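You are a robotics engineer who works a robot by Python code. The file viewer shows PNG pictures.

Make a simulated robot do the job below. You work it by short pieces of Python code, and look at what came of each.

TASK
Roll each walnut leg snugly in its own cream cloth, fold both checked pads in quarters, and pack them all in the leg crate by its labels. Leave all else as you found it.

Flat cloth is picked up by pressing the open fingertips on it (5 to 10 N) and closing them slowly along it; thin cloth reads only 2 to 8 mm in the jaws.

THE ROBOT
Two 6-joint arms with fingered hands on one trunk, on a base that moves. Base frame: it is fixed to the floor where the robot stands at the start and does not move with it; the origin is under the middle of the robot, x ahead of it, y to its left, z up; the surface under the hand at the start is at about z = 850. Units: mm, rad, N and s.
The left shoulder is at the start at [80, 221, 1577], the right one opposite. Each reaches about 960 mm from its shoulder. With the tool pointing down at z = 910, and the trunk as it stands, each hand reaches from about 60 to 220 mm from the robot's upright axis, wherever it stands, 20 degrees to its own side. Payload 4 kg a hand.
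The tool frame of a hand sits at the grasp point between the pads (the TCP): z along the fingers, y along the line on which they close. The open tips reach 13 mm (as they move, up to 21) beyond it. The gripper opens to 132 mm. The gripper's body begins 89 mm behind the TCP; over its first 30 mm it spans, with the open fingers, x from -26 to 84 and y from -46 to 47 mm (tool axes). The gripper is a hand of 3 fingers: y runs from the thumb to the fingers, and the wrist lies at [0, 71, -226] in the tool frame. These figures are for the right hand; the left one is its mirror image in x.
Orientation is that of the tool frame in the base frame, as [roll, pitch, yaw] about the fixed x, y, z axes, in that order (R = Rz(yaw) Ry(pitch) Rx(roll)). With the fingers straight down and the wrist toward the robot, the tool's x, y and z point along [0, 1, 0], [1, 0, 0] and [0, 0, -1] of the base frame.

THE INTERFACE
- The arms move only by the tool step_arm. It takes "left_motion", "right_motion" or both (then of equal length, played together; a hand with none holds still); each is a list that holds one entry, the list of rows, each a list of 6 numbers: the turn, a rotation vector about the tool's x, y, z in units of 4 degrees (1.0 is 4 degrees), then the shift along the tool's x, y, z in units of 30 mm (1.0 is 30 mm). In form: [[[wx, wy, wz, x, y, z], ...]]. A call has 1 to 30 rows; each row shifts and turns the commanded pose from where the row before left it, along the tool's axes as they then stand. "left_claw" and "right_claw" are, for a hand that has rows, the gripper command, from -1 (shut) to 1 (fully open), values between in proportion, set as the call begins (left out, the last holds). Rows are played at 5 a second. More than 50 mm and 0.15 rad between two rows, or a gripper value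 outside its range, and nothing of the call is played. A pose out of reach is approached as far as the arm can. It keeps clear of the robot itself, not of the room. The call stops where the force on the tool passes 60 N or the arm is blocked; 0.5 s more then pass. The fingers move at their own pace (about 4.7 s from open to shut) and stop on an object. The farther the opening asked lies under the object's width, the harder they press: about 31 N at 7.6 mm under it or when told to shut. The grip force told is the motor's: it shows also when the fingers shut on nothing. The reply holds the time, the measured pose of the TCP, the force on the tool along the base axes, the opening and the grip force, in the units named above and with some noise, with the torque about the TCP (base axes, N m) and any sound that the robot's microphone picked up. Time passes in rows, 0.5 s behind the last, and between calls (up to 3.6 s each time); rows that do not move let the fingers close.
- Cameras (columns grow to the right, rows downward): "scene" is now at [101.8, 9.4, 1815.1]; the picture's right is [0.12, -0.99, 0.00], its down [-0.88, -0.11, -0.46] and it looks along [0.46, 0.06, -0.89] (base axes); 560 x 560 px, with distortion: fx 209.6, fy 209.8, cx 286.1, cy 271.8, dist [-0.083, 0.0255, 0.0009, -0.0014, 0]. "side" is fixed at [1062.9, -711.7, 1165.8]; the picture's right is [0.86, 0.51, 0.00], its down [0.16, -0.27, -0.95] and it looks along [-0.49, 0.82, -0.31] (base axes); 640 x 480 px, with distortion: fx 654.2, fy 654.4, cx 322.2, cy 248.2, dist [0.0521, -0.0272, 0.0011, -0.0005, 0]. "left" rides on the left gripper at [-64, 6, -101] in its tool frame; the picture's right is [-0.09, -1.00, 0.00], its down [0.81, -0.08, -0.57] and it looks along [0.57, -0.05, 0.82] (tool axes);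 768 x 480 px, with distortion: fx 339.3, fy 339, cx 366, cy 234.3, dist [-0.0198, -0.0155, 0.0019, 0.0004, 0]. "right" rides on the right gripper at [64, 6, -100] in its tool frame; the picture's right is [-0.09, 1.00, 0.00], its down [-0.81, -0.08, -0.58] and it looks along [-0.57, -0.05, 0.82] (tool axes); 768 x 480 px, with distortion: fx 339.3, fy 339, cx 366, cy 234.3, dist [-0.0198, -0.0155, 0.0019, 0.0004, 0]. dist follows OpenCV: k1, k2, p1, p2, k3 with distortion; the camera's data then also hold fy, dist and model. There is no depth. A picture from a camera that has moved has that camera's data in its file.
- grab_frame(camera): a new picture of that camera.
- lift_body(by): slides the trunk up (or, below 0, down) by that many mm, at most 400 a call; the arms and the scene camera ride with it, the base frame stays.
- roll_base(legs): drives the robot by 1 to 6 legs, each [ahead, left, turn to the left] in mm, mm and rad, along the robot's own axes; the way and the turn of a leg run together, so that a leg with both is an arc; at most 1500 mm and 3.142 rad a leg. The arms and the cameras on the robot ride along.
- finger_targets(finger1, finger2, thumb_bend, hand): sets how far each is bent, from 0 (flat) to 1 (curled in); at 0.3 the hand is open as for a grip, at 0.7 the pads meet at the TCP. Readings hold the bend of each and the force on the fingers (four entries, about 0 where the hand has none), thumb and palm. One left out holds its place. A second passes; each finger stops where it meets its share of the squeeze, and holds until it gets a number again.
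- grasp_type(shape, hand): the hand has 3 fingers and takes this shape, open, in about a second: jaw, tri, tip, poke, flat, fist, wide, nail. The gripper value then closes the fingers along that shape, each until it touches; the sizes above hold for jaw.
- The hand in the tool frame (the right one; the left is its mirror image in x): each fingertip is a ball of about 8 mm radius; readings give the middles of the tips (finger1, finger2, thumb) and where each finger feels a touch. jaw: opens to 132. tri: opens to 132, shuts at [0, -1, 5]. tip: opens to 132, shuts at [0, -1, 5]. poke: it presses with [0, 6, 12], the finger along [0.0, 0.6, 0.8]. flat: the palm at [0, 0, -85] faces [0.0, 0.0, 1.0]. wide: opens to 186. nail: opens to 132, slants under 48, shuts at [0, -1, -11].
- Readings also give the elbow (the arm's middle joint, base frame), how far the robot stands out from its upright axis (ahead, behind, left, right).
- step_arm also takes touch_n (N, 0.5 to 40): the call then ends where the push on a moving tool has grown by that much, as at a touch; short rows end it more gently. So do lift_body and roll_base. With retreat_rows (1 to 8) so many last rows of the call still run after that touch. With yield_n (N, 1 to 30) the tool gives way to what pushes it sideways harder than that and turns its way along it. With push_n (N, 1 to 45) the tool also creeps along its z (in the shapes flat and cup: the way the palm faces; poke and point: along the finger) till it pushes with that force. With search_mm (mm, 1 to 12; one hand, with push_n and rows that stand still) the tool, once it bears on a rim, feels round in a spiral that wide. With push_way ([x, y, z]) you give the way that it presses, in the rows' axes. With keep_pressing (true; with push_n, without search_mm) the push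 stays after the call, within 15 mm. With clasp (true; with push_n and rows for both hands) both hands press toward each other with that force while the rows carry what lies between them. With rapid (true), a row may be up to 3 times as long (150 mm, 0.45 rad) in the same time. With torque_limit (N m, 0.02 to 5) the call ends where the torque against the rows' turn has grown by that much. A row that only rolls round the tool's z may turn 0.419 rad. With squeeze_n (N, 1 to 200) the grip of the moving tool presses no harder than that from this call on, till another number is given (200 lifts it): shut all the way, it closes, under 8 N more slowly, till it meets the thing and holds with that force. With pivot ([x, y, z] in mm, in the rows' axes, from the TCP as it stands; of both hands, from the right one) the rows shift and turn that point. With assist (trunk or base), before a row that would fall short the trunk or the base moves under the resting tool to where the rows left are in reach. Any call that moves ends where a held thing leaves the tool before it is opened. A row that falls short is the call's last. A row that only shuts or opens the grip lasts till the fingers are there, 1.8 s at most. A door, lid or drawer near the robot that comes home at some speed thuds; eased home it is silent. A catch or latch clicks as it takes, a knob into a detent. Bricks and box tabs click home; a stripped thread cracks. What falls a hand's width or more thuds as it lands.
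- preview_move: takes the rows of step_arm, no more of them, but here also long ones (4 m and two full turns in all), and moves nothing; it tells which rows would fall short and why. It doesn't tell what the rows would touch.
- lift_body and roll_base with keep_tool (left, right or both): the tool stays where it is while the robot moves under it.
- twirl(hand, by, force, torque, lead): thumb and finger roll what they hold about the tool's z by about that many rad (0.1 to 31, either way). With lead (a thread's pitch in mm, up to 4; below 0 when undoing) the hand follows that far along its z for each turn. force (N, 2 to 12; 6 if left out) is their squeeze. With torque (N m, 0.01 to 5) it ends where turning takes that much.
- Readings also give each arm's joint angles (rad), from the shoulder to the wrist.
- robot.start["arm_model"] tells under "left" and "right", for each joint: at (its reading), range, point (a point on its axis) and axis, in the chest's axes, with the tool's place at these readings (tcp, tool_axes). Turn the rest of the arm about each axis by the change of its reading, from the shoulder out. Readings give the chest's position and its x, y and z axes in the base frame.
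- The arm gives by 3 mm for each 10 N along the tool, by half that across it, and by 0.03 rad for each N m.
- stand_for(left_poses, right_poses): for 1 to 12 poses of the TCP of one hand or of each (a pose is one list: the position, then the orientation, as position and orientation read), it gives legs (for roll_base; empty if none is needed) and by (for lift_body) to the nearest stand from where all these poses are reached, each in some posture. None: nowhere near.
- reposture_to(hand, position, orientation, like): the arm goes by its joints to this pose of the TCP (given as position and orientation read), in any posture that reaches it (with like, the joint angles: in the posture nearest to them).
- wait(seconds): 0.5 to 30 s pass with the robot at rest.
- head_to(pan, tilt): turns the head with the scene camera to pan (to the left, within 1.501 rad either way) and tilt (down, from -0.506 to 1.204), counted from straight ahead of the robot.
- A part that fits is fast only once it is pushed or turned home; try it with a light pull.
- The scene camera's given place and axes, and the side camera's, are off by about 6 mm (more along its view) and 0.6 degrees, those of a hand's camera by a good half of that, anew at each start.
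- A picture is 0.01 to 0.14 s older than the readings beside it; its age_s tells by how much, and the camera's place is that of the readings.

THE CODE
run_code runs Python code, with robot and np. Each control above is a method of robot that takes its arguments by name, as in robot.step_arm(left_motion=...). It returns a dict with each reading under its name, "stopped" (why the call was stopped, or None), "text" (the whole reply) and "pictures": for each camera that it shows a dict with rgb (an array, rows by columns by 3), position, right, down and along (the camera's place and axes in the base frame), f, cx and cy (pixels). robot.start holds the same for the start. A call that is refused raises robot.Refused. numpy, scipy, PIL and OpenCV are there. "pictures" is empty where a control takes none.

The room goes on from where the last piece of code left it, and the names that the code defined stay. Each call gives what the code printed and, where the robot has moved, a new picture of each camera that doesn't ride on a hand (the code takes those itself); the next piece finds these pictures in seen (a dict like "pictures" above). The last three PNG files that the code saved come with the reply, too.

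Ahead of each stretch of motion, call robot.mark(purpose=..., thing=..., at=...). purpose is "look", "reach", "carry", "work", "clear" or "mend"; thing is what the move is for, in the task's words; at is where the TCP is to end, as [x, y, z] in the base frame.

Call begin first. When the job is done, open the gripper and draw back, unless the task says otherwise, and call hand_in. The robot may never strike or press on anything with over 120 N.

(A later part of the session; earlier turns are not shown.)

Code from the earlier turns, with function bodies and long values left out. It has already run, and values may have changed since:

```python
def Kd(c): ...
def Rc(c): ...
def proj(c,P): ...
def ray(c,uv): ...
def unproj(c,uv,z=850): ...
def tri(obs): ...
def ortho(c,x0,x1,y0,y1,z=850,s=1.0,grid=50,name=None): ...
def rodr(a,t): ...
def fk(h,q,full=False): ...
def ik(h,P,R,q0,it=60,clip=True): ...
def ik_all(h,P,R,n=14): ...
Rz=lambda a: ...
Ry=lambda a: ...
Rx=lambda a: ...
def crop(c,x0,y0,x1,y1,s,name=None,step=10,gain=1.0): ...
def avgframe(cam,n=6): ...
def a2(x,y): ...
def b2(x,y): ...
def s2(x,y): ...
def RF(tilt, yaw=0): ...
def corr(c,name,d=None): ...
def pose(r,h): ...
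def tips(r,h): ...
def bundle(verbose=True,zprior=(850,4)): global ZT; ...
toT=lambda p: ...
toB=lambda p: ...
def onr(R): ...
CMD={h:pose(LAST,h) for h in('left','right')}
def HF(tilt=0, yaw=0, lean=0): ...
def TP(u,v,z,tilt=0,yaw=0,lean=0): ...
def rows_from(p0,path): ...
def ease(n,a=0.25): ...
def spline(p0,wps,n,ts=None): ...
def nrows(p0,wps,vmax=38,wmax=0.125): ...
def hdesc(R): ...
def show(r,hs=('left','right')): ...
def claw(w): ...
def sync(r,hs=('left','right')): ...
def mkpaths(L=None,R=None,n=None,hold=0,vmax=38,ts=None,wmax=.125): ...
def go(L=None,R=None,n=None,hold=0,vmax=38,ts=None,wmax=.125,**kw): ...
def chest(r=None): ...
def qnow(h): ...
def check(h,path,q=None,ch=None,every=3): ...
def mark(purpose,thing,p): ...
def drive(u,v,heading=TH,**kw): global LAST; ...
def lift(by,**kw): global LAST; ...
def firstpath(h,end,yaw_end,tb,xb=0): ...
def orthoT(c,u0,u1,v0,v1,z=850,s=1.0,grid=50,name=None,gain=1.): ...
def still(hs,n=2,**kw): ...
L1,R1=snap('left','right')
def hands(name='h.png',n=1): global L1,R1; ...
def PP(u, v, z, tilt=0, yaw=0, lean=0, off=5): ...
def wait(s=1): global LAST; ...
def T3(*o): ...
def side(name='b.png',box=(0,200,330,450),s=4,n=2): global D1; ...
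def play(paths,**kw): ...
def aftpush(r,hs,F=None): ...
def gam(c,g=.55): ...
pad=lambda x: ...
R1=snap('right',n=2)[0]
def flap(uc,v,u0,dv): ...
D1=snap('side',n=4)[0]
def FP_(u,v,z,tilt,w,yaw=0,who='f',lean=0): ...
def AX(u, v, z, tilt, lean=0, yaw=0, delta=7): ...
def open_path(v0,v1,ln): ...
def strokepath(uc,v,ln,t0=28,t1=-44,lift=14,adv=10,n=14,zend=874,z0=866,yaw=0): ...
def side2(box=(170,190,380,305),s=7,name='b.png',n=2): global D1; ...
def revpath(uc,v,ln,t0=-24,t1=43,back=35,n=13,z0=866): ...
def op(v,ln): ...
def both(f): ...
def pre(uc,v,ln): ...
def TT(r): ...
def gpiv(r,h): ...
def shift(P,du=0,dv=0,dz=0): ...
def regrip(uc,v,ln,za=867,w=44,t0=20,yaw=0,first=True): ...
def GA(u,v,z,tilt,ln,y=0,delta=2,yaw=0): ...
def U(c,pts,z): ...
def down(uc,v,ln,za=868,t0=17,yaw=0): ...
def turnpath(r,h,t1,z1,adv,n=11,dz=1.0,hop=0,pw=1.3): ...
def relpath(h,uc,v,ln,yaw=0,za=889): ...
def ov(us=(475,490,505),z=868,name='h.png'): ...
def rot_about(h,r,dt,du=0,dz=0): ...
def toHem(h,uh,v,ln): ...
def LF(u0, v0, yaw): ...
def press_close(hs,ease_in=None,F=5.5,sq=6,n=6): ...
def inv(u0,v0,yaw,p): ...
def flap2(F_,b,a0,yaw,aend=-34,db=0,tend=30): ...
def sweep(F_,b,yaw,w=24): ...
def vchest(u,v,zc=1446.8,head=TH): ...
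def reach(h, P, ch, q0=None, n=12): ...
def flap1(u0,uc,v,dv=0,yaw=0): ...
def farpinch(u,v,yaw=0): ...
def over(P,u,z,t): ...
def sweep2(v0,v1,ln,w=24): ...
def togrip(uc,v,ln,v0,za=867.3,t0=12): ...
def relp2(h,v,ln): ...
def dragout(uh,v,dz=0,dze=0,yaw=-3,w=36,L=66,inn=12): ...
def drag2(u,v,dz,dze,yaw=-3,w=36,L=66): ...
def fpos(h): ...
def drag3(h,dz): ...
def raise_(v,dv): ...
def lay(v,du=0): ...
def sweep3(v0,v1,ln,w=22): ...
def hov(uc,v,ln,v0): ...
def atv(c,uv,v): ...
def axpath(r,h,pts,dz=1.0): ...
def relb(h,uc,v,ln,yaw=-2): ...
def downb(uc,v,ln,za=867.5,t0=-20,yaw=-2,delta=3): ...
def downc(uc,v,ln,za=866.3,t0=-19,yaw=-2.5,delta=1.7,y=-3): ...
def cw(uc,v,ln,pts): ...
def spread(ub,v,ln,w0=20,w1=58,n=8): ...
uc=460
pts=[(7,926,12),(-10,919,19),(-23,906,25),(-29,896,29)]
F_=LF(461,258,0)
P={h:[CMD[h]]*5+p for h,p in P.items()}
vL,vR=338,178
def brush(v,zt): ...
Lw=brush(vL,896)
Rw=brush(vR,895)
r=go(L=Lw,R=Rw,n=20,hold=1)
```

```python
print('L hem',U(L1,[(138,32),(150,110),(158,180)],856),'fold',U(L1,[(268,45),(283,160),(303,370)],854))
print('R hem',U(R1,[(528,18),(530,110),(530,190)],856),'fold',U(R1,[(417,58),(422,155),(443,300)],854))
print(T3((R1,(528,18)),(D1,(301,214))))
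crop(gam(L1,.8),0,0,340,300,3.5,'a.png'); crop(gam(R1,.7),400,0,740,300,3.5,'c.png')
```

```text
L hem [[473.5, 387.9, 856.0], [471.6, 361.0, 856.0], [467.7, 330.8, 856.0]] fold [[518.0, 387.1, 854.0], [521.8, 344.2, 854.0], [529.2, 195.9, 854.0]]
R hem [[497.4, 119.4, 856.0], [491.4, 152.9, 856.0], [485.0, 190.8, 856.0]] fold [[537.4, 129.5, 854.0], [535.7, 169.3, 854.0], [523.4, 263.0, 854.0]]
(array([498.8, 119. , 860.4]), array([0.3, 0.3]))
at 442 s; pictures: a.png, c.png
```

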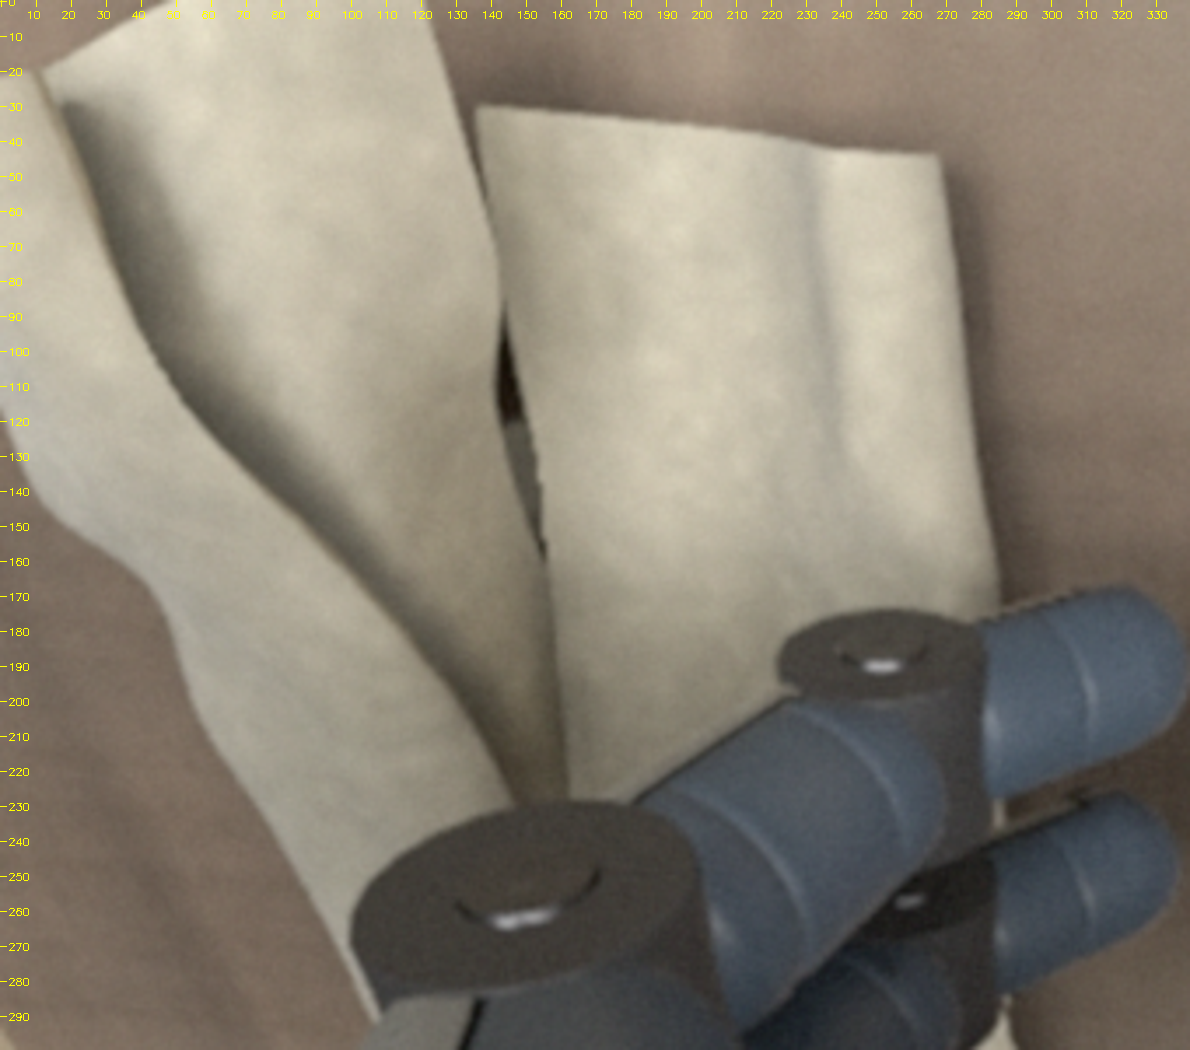

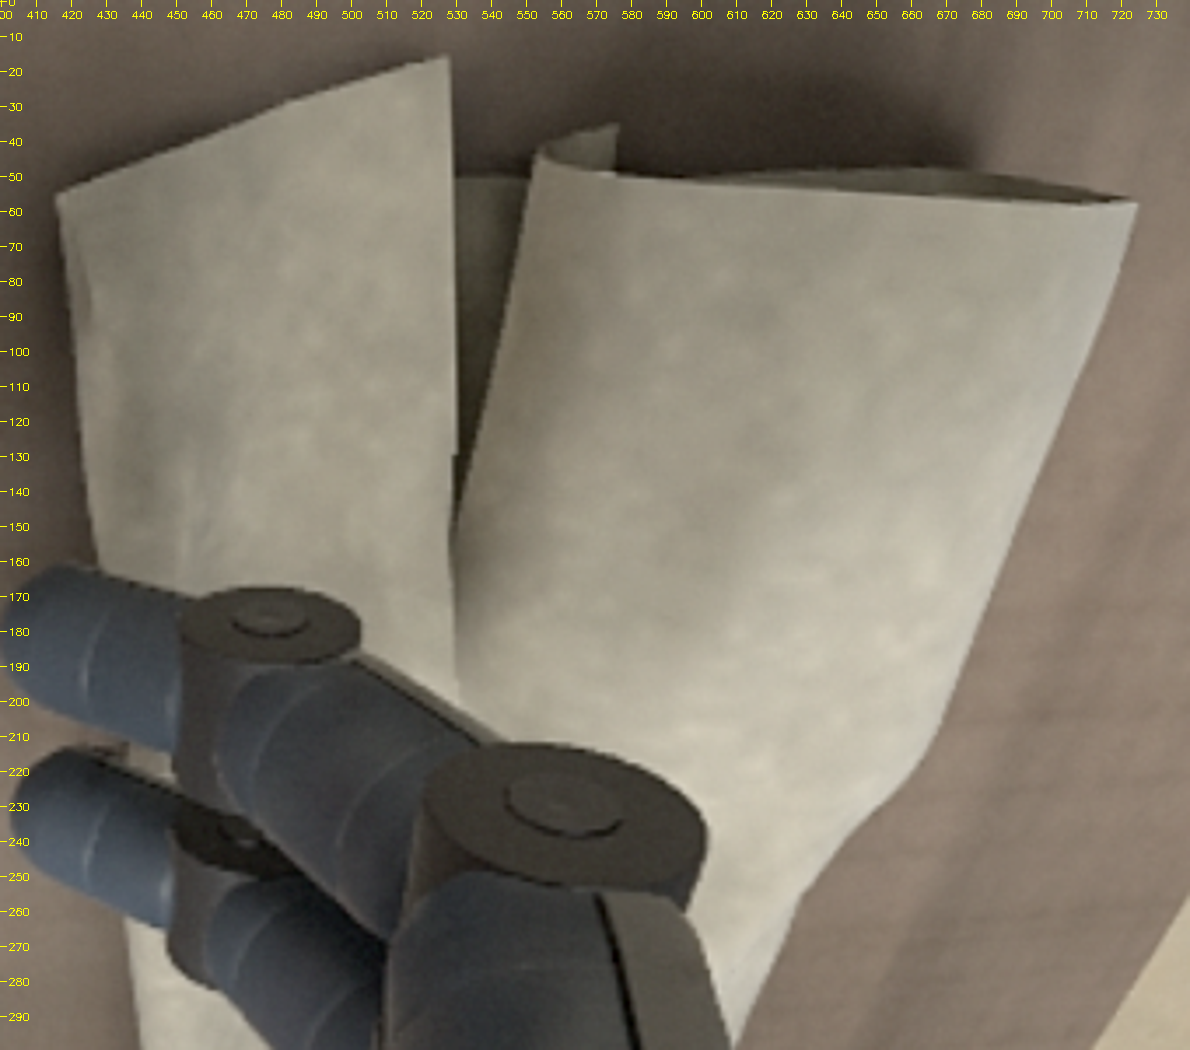

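```python
def st(u0,v,z=862.8,L=72): return [FP_(u0+10,v,877,-2,24),FP_(u0+1,v,869,-2,24),FP_(u0,v,z,-2,24)],[FP_(u0+L*.5,v,z-.3,-1,24),FP_(u0+L*.8,v,z-1,0,24),FP_(u0+L,v,z-1.3,0,24)]
a,b=st(492,vL); c,d=st(501,vR)
mark('mend','cream cloth',d[-1])
P=mkpaths(L=a,R=c,n=8)
P={'left':P['left']+spline(a[-1],b,11),'right':P['right']+spline(c[-1],d,11)}
r=play({h:p+[p[-1]] for h,p in P.items()}); show(r); TT(r)
hands(n=2); side2((240,150,400,235),9,'b.png',n=3)
```

```text
t 447.2 stopped None
  left [582.7 337.3 865.6] tilt,yaw,lean [0. 0. 0.] err [-1.3 -0.7 -0.4] F [-0.4 -0.1 -0.4] w 25.2 g 0.0 ff [0.0, 0.0, 0.0, 0.1, 0.1, 0.0]
  right [593.1 178.6 865.3] tilt,yaw,lean [-0.2 -0.2  0. ] err [ 0.1  0.6 -0.7] F [ 0.  -0.8  0.9] w 26.0 g 0.1 ff [0.0, 0.1, 0.1, 0.1, 0.0, 0.0]
   ["left joints allow a turn about the tool's z of: [0.175, -1.571]", "right joints allow a turn about the tool's z of: [1.571, -0.175]"]
t 447.2 stopped None
  left [582.7 337.3 865.6] tilt,yaw,lean [0. 0. 0.] err [-1.3 -0.7 -0.4] F [-0.4 -0.1 -0.4] w 25.2 g 0.0 ff [0.0, 0.0, 0.0, 0.1, 0.1, 0.0]
  right [593.1 178.6 865.3] tilt,yaw,lean [-0.2 -0.2  0. ] err [ 0.1  0.6 -0.7] F [ 0.  -0.8  0.9] w 26.0 g 0.1 ff [0.0, 0.1, 0.1, 0.1, 0.0, 0.0]
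   ["left joints allow a turn about the tool's z of: [0.175, -1.571]", "right joints allow a turn about the tool's z of: [1.571, -0.175]"]
   tips left [[562.3, 349.5, 860.1], [563.0, 324.6, 861.0], [603.8, 336.8, 862.1]] gap 41.1
   tips right [[572.9, 166.5, 860.5], [574.3, 190.6, 860.1], [614.5, 178.1, 862.2]] gap 40.9
at 447 s; pictures: scene, side, h.png, b.png
```

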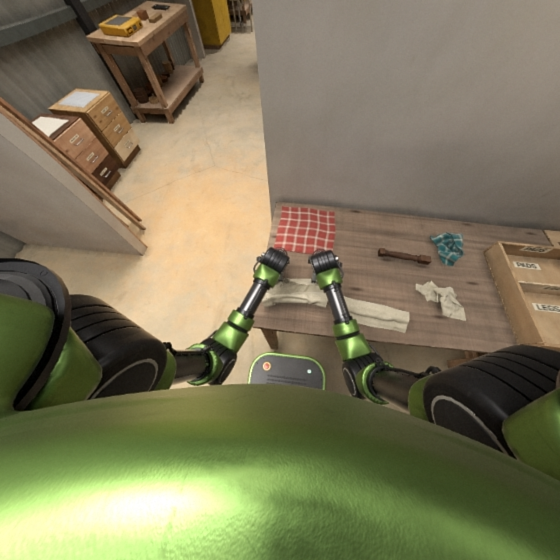

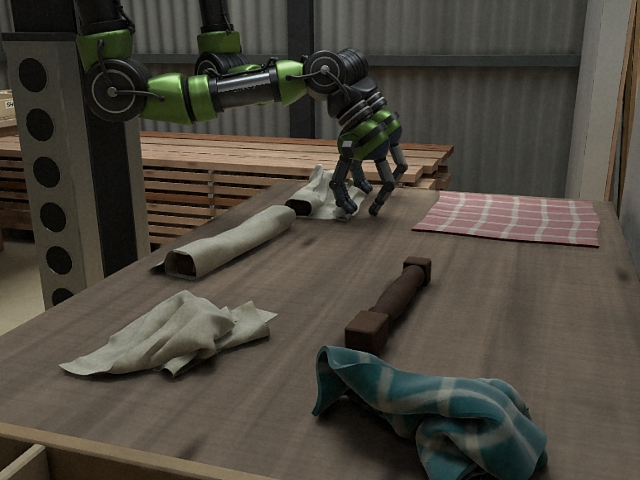

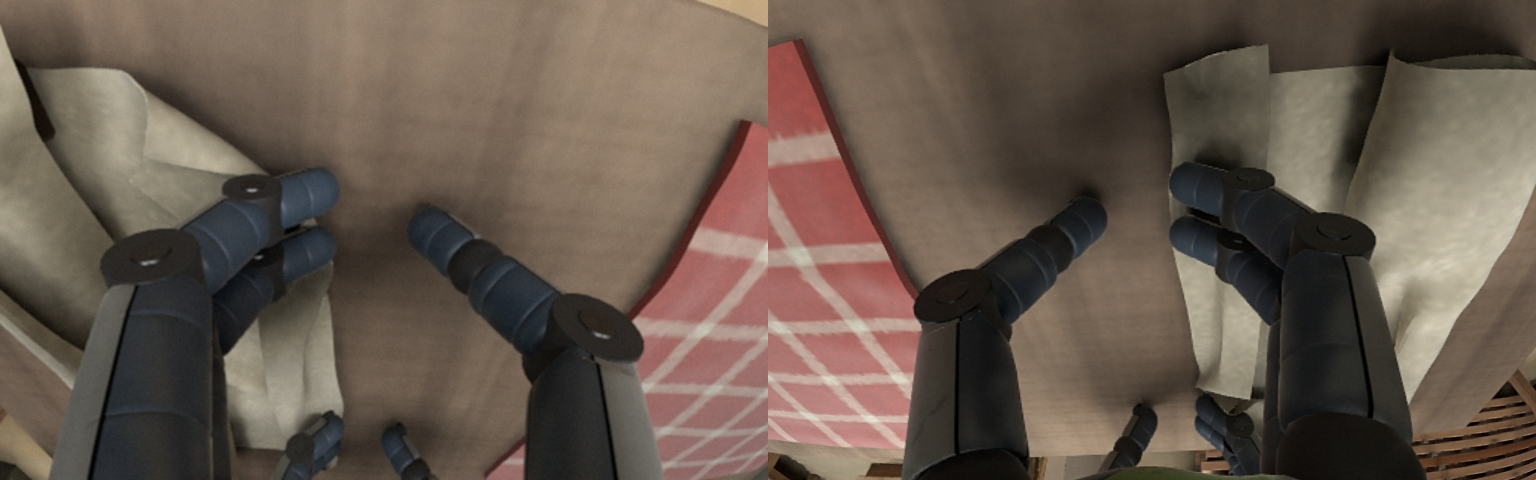

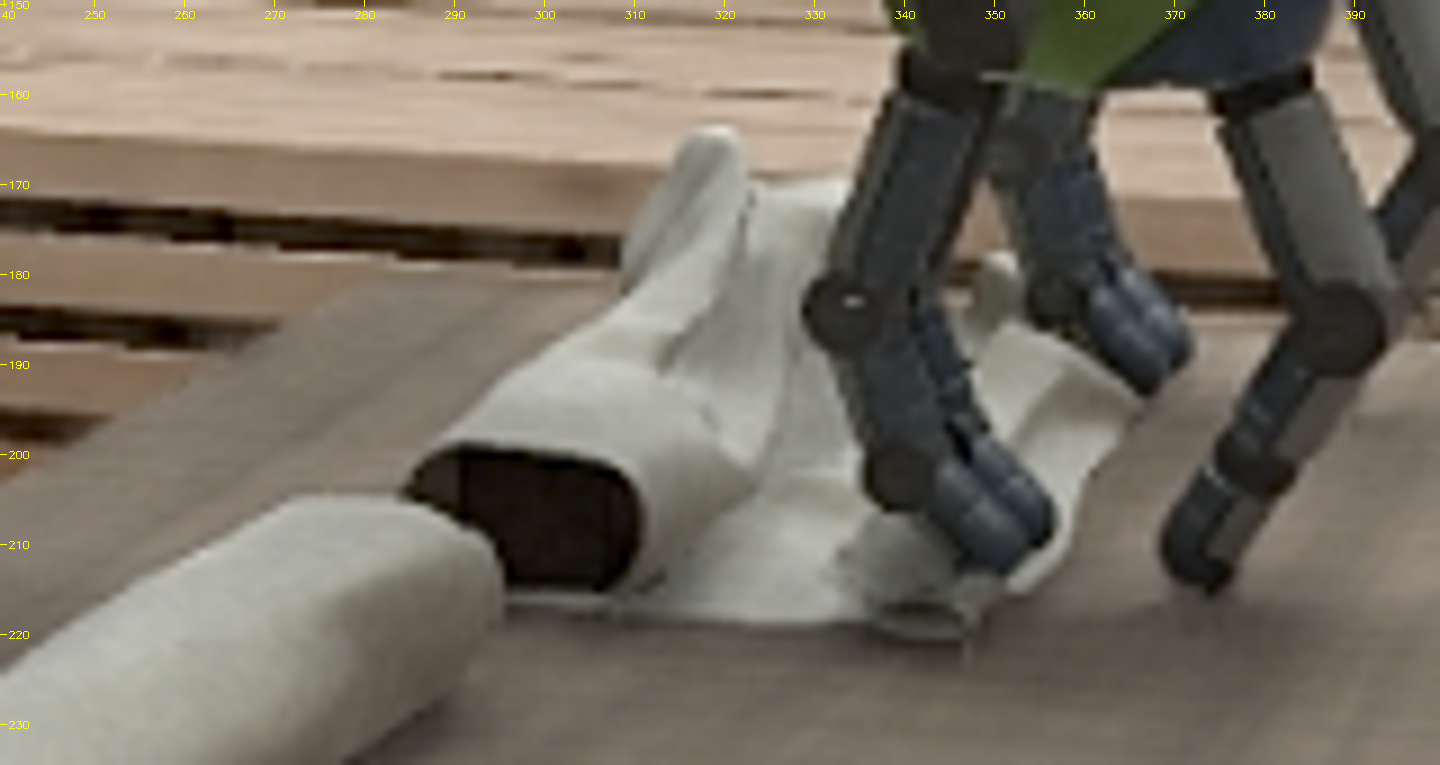

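```python
Lw=[shift(CMD['left'],0,0,10),TP(540,330,915,0,0,-3)]; Rw=[shift(CMD['right'],0,0,10),TP(555,185,915,0,0,3)]
mark('mend','cream cloth',Rw[-1])
r=go(L=Lw,R=Rw,n=7,hold=1); show(r)
hands(n=2); side2((240,150,400,235),9,'b.png',n=3)
crop(gam(L1,.8),100,0,500,420,2.8,'a.png')
```

```text
t 449.1 stopped None
  left [538.7 330.1 914.1] tilt,yaw,lean [-0.   0.  -2.8] err [-1.3  0.1 -0.9] F [ 1.  -0.2  0.1] w 25.2 g 0.0 ff [0.0, 0.1, 0.0, 0.0, 0.0, 0.0]
  right [555.  185.3 914.8] tilt,yaw,lean [-0.1 -0.3  2.9] err [ 0.   0.3 -0.2] F [ 1.  -1.   0.6] w 25.0 g 0.1 ff [0.0, 0.1, 0.1, 0.0, 0.0, 0.0]
   ["left joints allow a turn about the tool's z of: [0.175, -1.396]", "right joints allow a turn about the tool's z of: [1.396, -0.175]"]
t 449.1 stopped None
  left [538.7 330.1 914.1] tilt,yaw,lean [-0.   0.  -2.8] err [-1.3  0.1 -0.9] F [ 1.  -0.2  0.1] w 25.2 g 0.0 ff [0.0, 0.1, 0.0, 0.0, 0.0, 0.0]
  right [555.  185.3 914.8] tilt,yaw,lean [-0.1 -0.3  2.9] err [ 0.   0.3 -0.2] F [ 1.  -1.   0.6] w 25.0 g 0.1 ff [0.0, 0.1, 0.1, 0.0, 0.0, 0.0]
   ["left joints allow a turn about the tool's z of: [0.175, -1.396]", "right joints allow a turn about the tool's z of: [1.396, -0.175]"]
at 449 s; pictures: scene, side, h.png, b.png, a.png
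```

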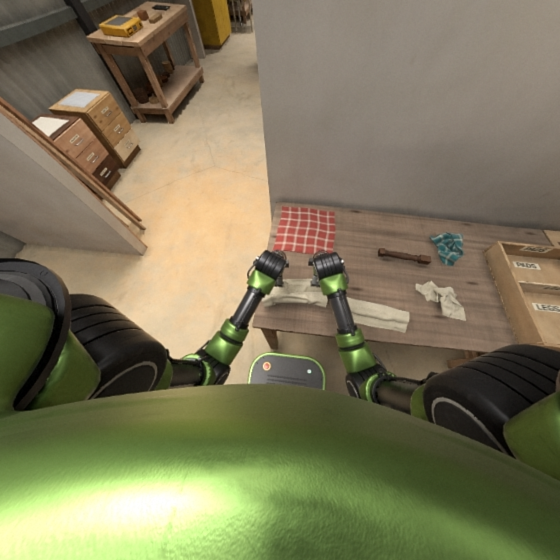

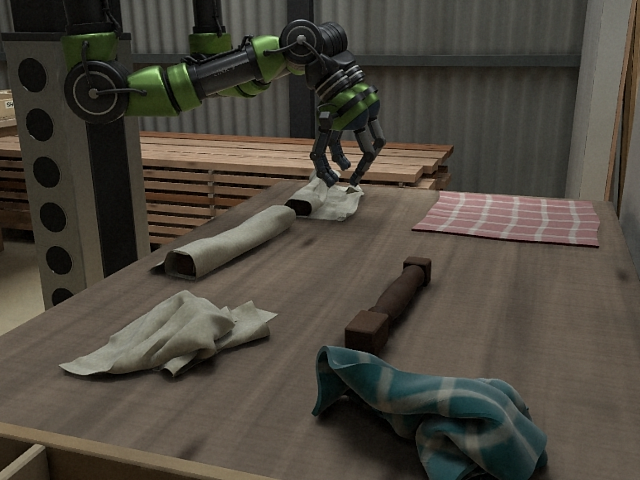

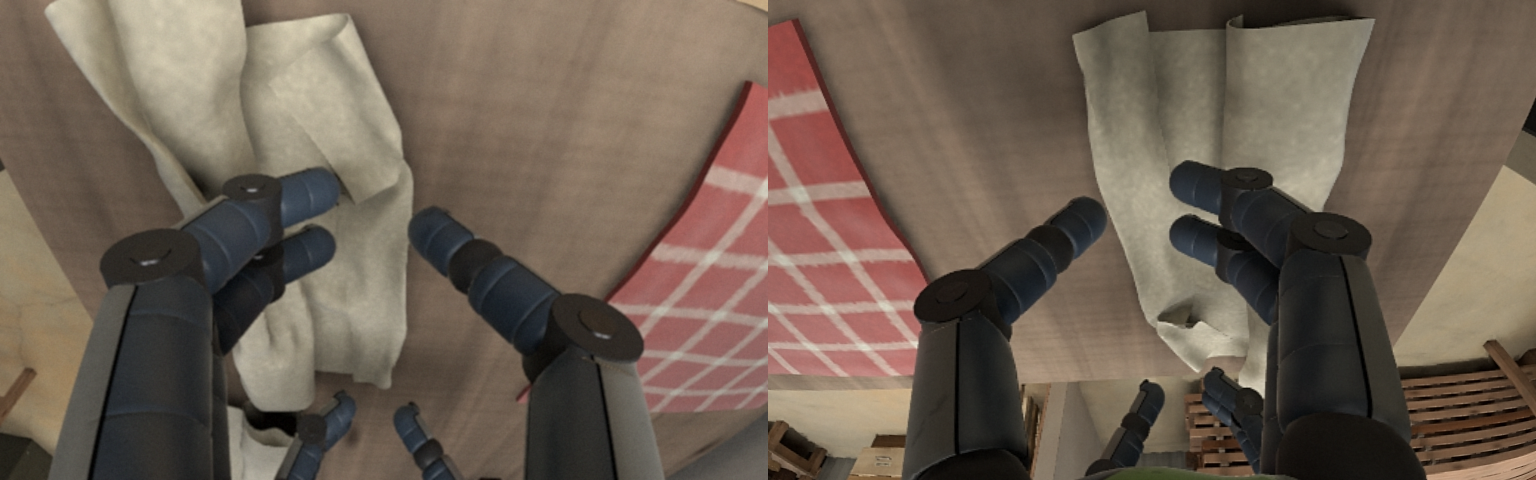

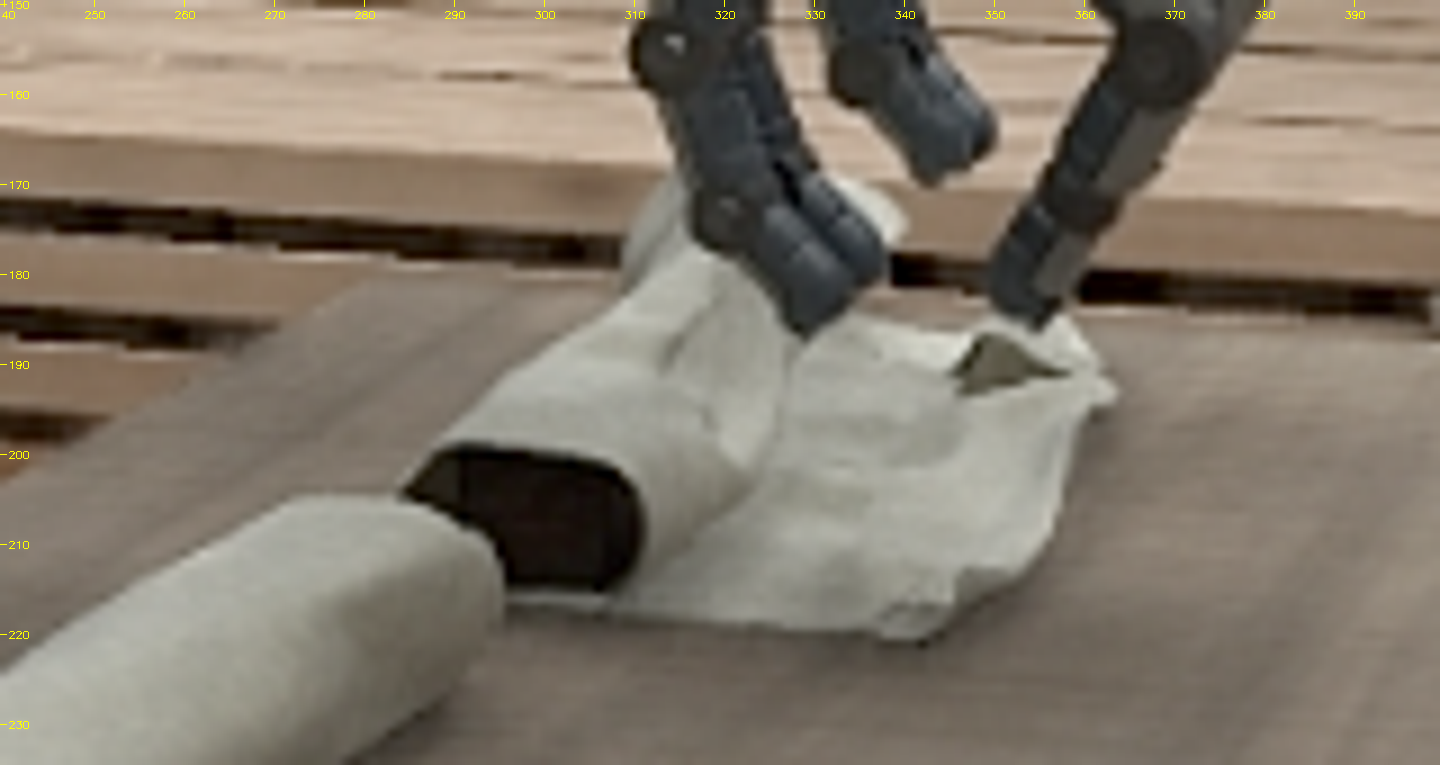

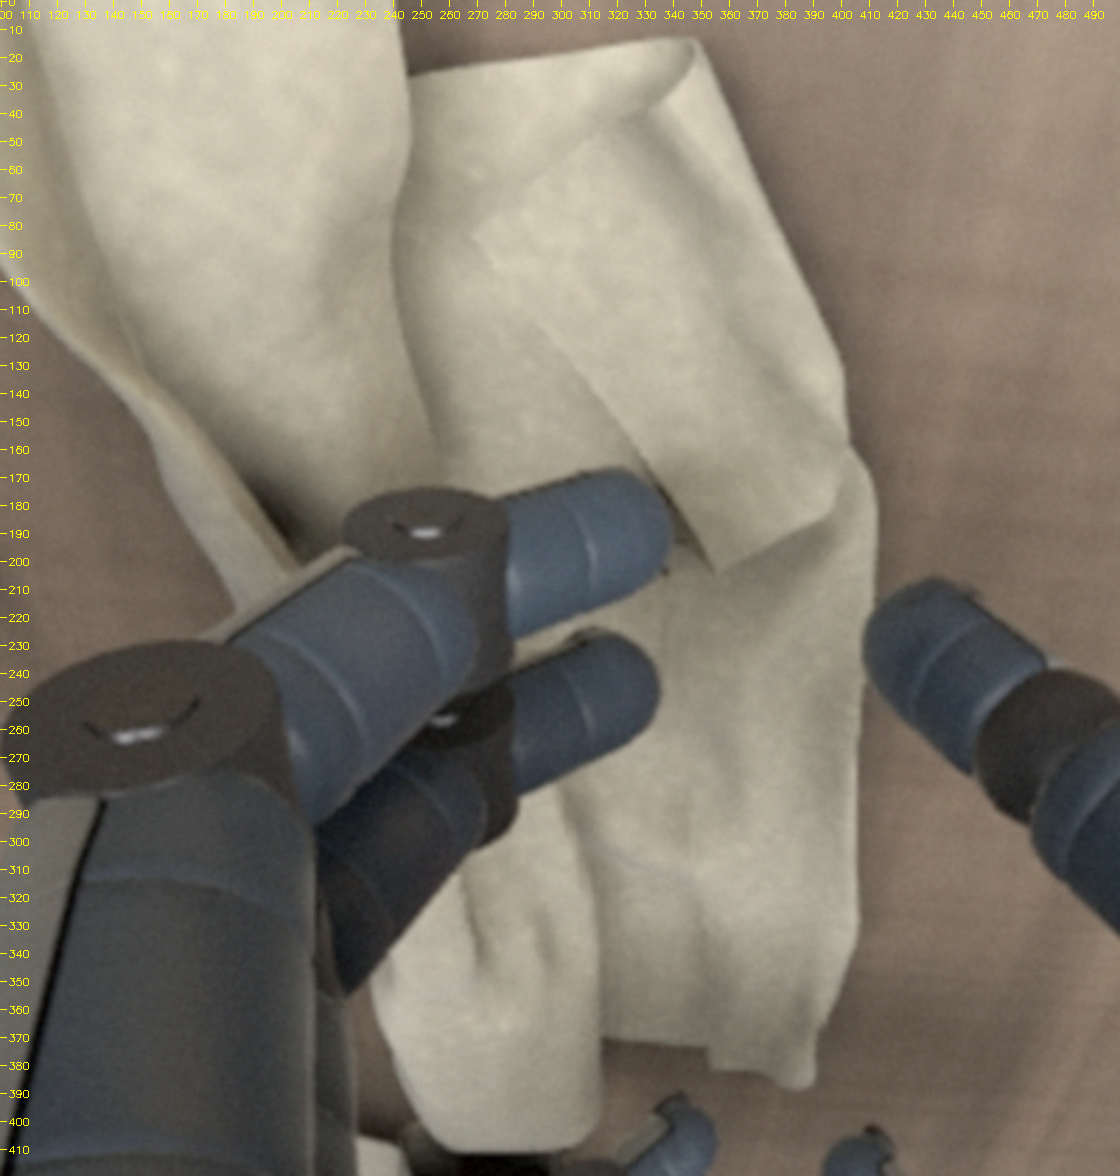

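```python
crop(gam(R1,.7),280,0,520,400,3,'c.png'); side2((320,175,375,228),22,'b.png',n=6)
print(T3((L1,(356,203)),(R1,(425,300)),), T3((L1,(356,203)),(D1,(346,192))))
print('Lcam',U(L1,[(268,82),(300,118),(356,203),(397,180),(347,14),(400,140),(412,190),(406,330),(354,380),(388,386),(345,260)],855))
print('Rcam',U(R1,[(376,11),(385,70),(395,140),(305,36),(330,180),(375,315),(457,30),(452,150)],855))
```

```text
(array([529.8, 303.4, 855.5]), array([4.5, 4.5])) (array([530.8, 305.2, 859.2]), array([3.5, 3.5]))
Lcam [[492.3, 360.5, 855.0], [505.6, 346.2, 855.0], [534.3, 303.7, 855.0], [553.8, 319.4, 855.0], [524.0, 388.3, 855.0], [551.9, 340.4, 855.0], [562.3, 314.4, 855.0], [578.9, 199.2, 855.0], [546.6, 126.9, 855.0], [576.7, 120.0, 855.0], [530.9, 262.7, 855.0]]
Rcam [[546.3, 123.5, 855.0], [544.1, 146.6, 855.0], [541.2, 180.1, 855.0], [577.1, 129.6, 855.0], [577.7, 199.5, 855.0], [562.7, 317.0, 855.0], [512.8, 133.6, 855.0], [512.1, 188.4, 855.0]]
at 449 s; pictures: c.png, b.png
```

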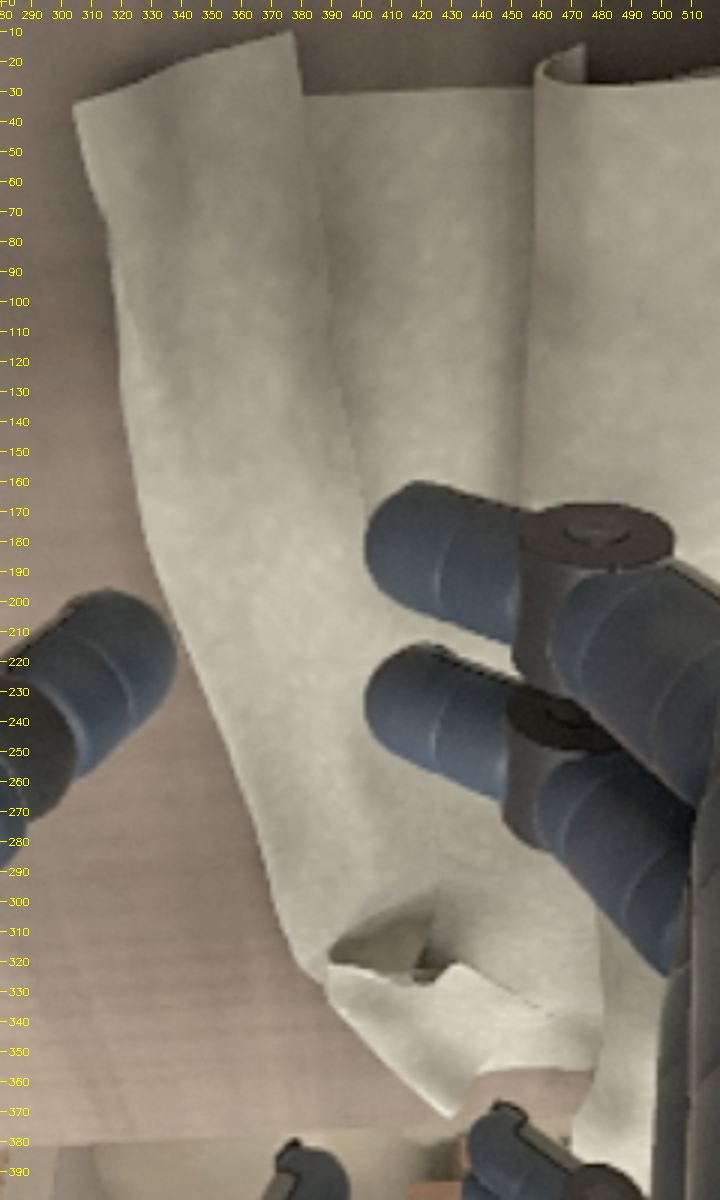

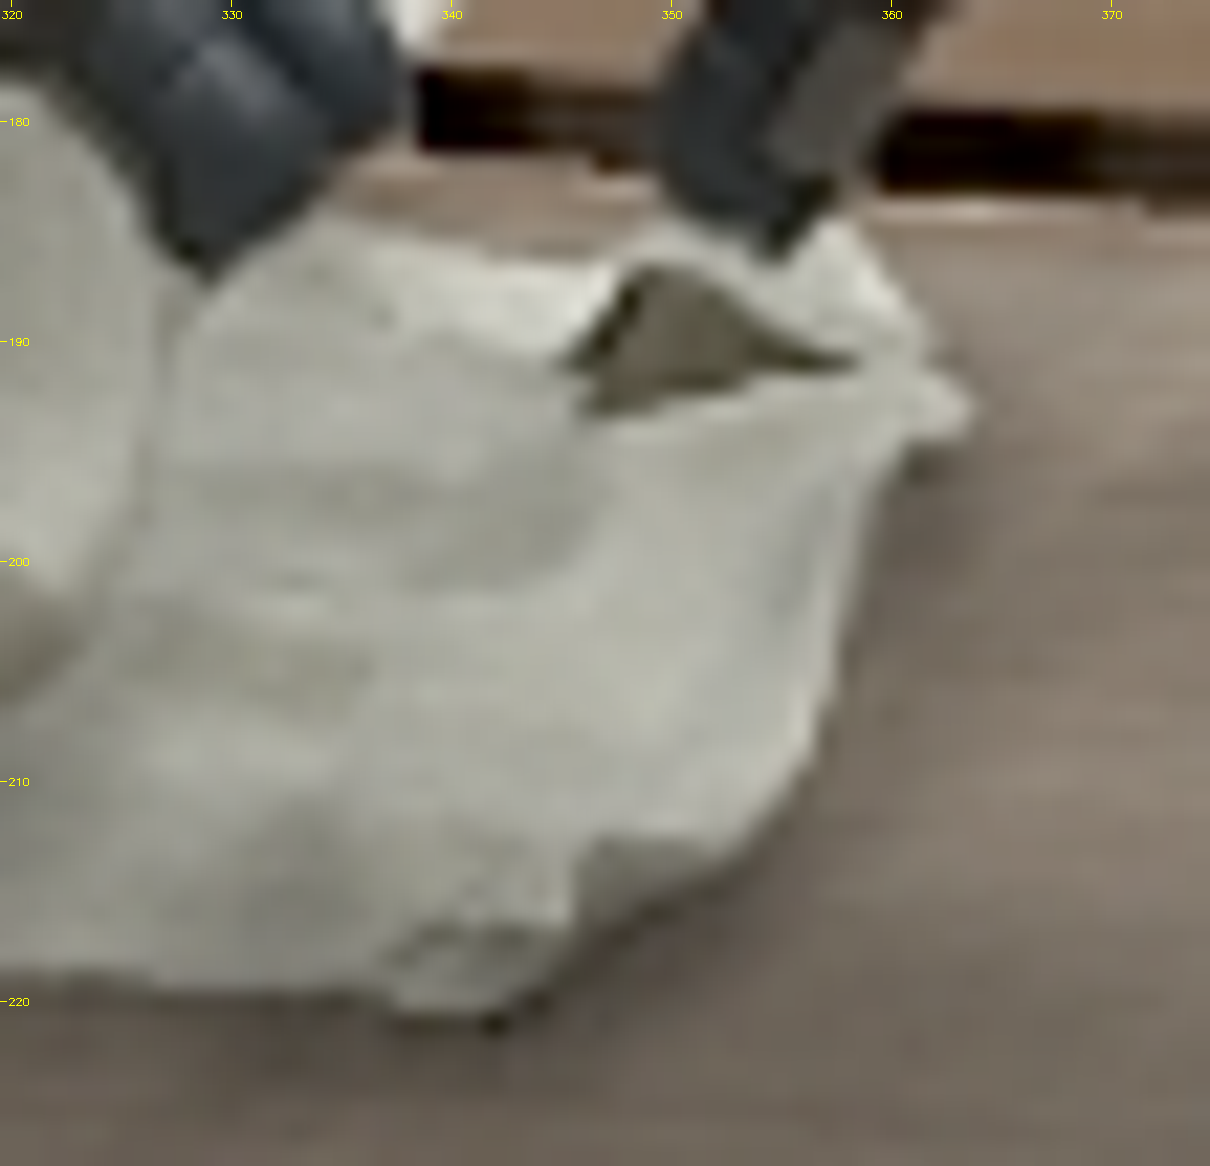

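```python
for d in((349,186.5),(350,186.5),(348,187)): print(d,T3((L1,(356,203)),(D1,d)))
for q in((422,325),(418,323),(431,321),(415,322)): print(q,T3((L1,(356,203)),(R1,q)))
print(T3((R1,(390,319)),(D1,(359,191))),T3((R1,(424,302)),(D1,(346,193))))
```

```text
(349, 186.5) (array([532.7, 312.3, 869.3]), array([1.3, 1.3]))
(350, 186.5) (array([533.6, 312.7, 869.4]), array([0.3, 0.3]))
(348, 187) (array([531.8, 311.4, 868.3]), array([2.2, 2.2]))
(422, 325) (array([531.6, 312.9, 869.9]), array([2.3, 2.3]))
(418, 323) (array([532.9, 312.1, 868.5]), array([1., 1.]))
(431, 321) (array([528.3, 311.4, 868.3]), array([5.6, 5.6]))
(415, 322) (array([534. , 311.7, 867.7]), array([0., 0.]))
(array([551.5, 315.3, 860.8]), array([0.1, 0.1])) (array([526.9, 303.3, 857.6]), array([0.8, 0.8]))
at 449 s; pictures: none, as the robot has not moved
```

```python
PL=PP(538,315,862.8,0,40,0)
Lw=[PP(538,319,892,0,32,0),PL]; Rw=[TP(560,165,912,0,0,3)]
print(check('left',mkpaths(L=Lw,n=9)['left'],every=4))
mark('mend','cream cloth',PL)
r=go(L=Lw,R=Rw,n=10,hold=1,lw=27); show(r); TT(r)
hands(n=2); side2((300,165,390,230),14,'b.png',n=3)
```

```text
left 0 [-0.41 -0.09  1.97 -0.26 -1.24 -2.67]  dq 0.03
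left 4 [-0.51 -0.04  1.9  -0.53 -1.4  -2.26]  dq 0.10
left 8 [-0.56  0.01  1.73 -0.66 -1.51 -1.92]  dq 0.04
[-0.56  0.01  1.73 -0.66 -1.51 -1.92]
t 451.5 stopped None
  left [537.2 314.  867.4] tilt,yaw,lean [-0.1 40.  -0. ] err [-0.8 -1.  -0.4] F [ 0.  -0.4  0.1] w 28.1 g 0.1 ff [0.1, 0.1, 0.0, 0.1, 0.0, 0.0]
  right [560.3 165.  911.1] tilt,yaw,lean [-0.1 -0.3  2.9] err [ 0.3 -0.  -0.9] F [ 0.3 -0.4  1.1] w 25.0 g 0.1 ff [0.0, 0.0, 0.0, 0.1, 0.0, 0.1]
   ["left joints allow a turn about the tool's z of: [0.873, -0.698]", "right joints allow a turn about the tool's z of: [0.873, -0.175]"]
t 451.5 stopped None
  left [537.2 314.  867.4] tilt,yaw,lean [-0.1 40.  -0. ] err [-0.8 -1.  -0.4] F [ 0.  -0.4  0.1] w 28.1 g 0.1 ff [0.1, 0.1, 0.0, 0.1, 0.0, 0.0]
  right [560.3 165.  911.1] tilt,yaw,lean [-0.1 -0.3  2.9] err [ 0.3 -0.  -0.9] F [ 0.3 -0.4  1.1] w 25.0 g 0.1 ff [0.0, 0.0, 0.0, 0.1, 0.0, 0.1]
   ["left joints allow a turn about the tool's z of: [0.873, -0.698]", "right joints allow a turn about the tool's z of: [0.873, -0.175]"]
   tips left [[513.7, 309.3, 862.6], [529.0, 291.5, 861.7], [554.4, 329.6, 864.1]] gap 44.0
   tips right [[539.8, 153.2, 904.9], [541.5, 177.3, 906.4], [581.7, 164.6, 908.0]] gap 41.0
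at 451 s; pictures: scene, side, h.png, b.png
```

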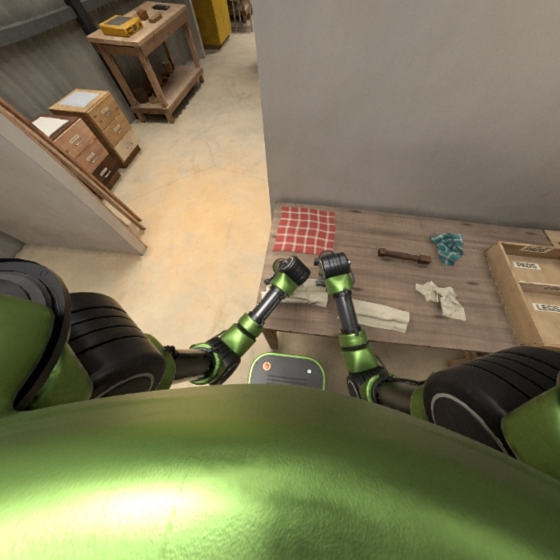

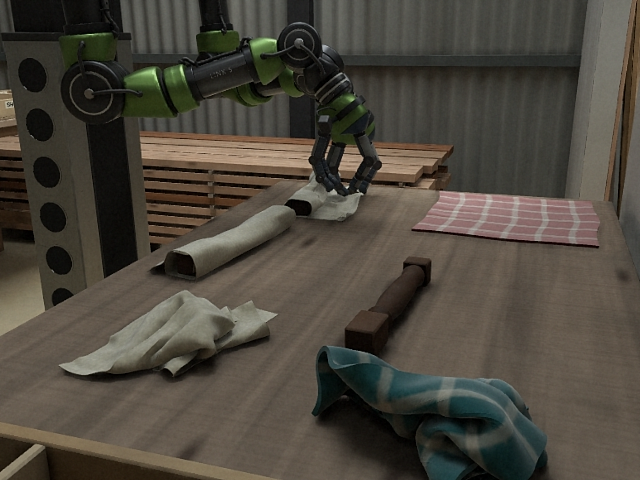

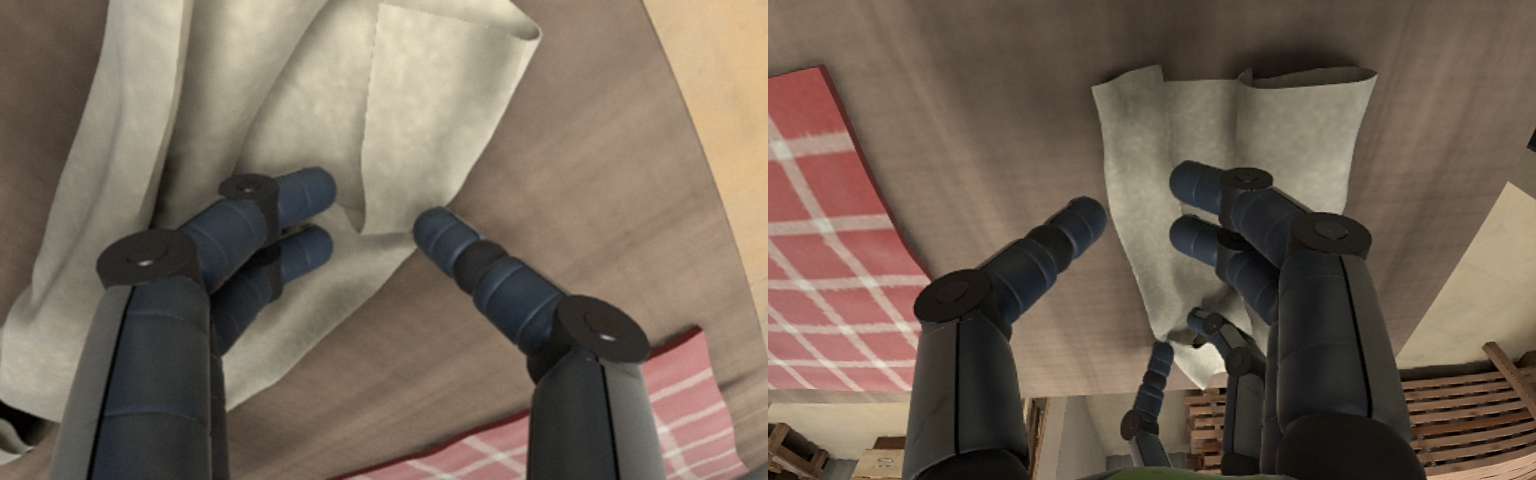

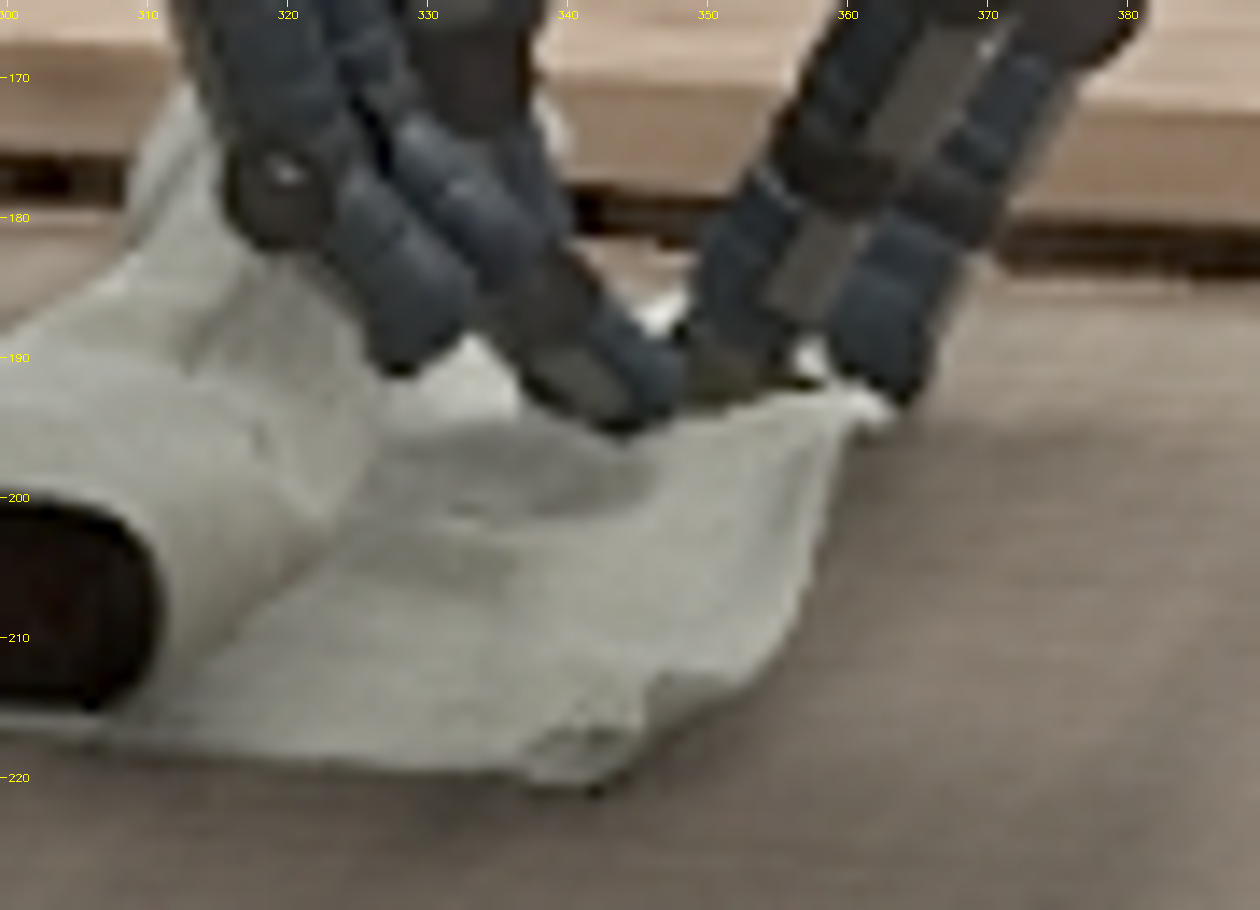

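```python
r=still(('left',),6,lw=0,squeeze_n=6); TT(r)
r=go(L=[PP(542,315,876,0,36,0),PP(556,317,890,0,26,0)],n=7,hold=1); show(r,('left',)); TT(r)
hands(n=2); side2((300,160,390,230),14,'b.png',n=3)
```

```text
t 454.4 stopped None
  left [537.2 314.1 867.5] tilt,yaw,lean [-0.1 40.  -0. ] err [-0.8 -0.9 -0.3] F [-0.2 -0.1  0.2] w 0.0 g 6.1 ff [0.0, 0.1, 0.0, 0.1, 0.0, 0.0]
   ['left_mean force: [0.19, -0.17, 0.31]', 'right_mean force: [0.33, -0.47, 1.03]', "left joints allow a turn about the tool's z of: [0.873, -0.698]"]
   tips left [[526.6, 321.4, 860.3], [544.0, 304.2, 861.9], [542.4, 318.7, 862.7]] gap 9.2
   tips right [[539.8, 153.4, 905.0], [541.6, 177.5, 906.5], [581.7, 164.8, 908.1]] gap 41.0
t 456.2 stopped None
  left [555.6 316.2 894.4] tilt,yaw,lean [-0.1 26.   0.2] err [-0.4 -0.8 -0.6] F [ 0.1 -0.1 -0.7] w 0.0 g 5.9 ff [0.0, 0.0, 0.0, 0.0, 0.0, 0.1]
   ["left joints allow a turn about the tool's z of: [0.698, -0.873]"]
t 456.2 stopped None
  left [555.6 316.2 894.4] tilt,yaw,lean [-0.1 26.   0.2] err [-0.4 -0.8 -0.6] F [ 0.1 -0.1 -0.7] w 0.0 g 5.9 ff [0.0, 0.0, 0.0, 0.0, 0.0, 0.1]
   ["left joints allow a turn about the tool's z of: [0.698, -0.873]"]
   tips left [[548.3, 325.9, 888.1], [559.8, 304.9, 888.8], [561.8, 319.4, 889.6]] gap 8.7
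   tips right [[539.9, 153.4, 904.9], [541.7, 177.5, 906.4], [581.8, 164.8, 908.0]] gap 41.0
at 457 s; pictures: scene, side, h.png, b.png
```

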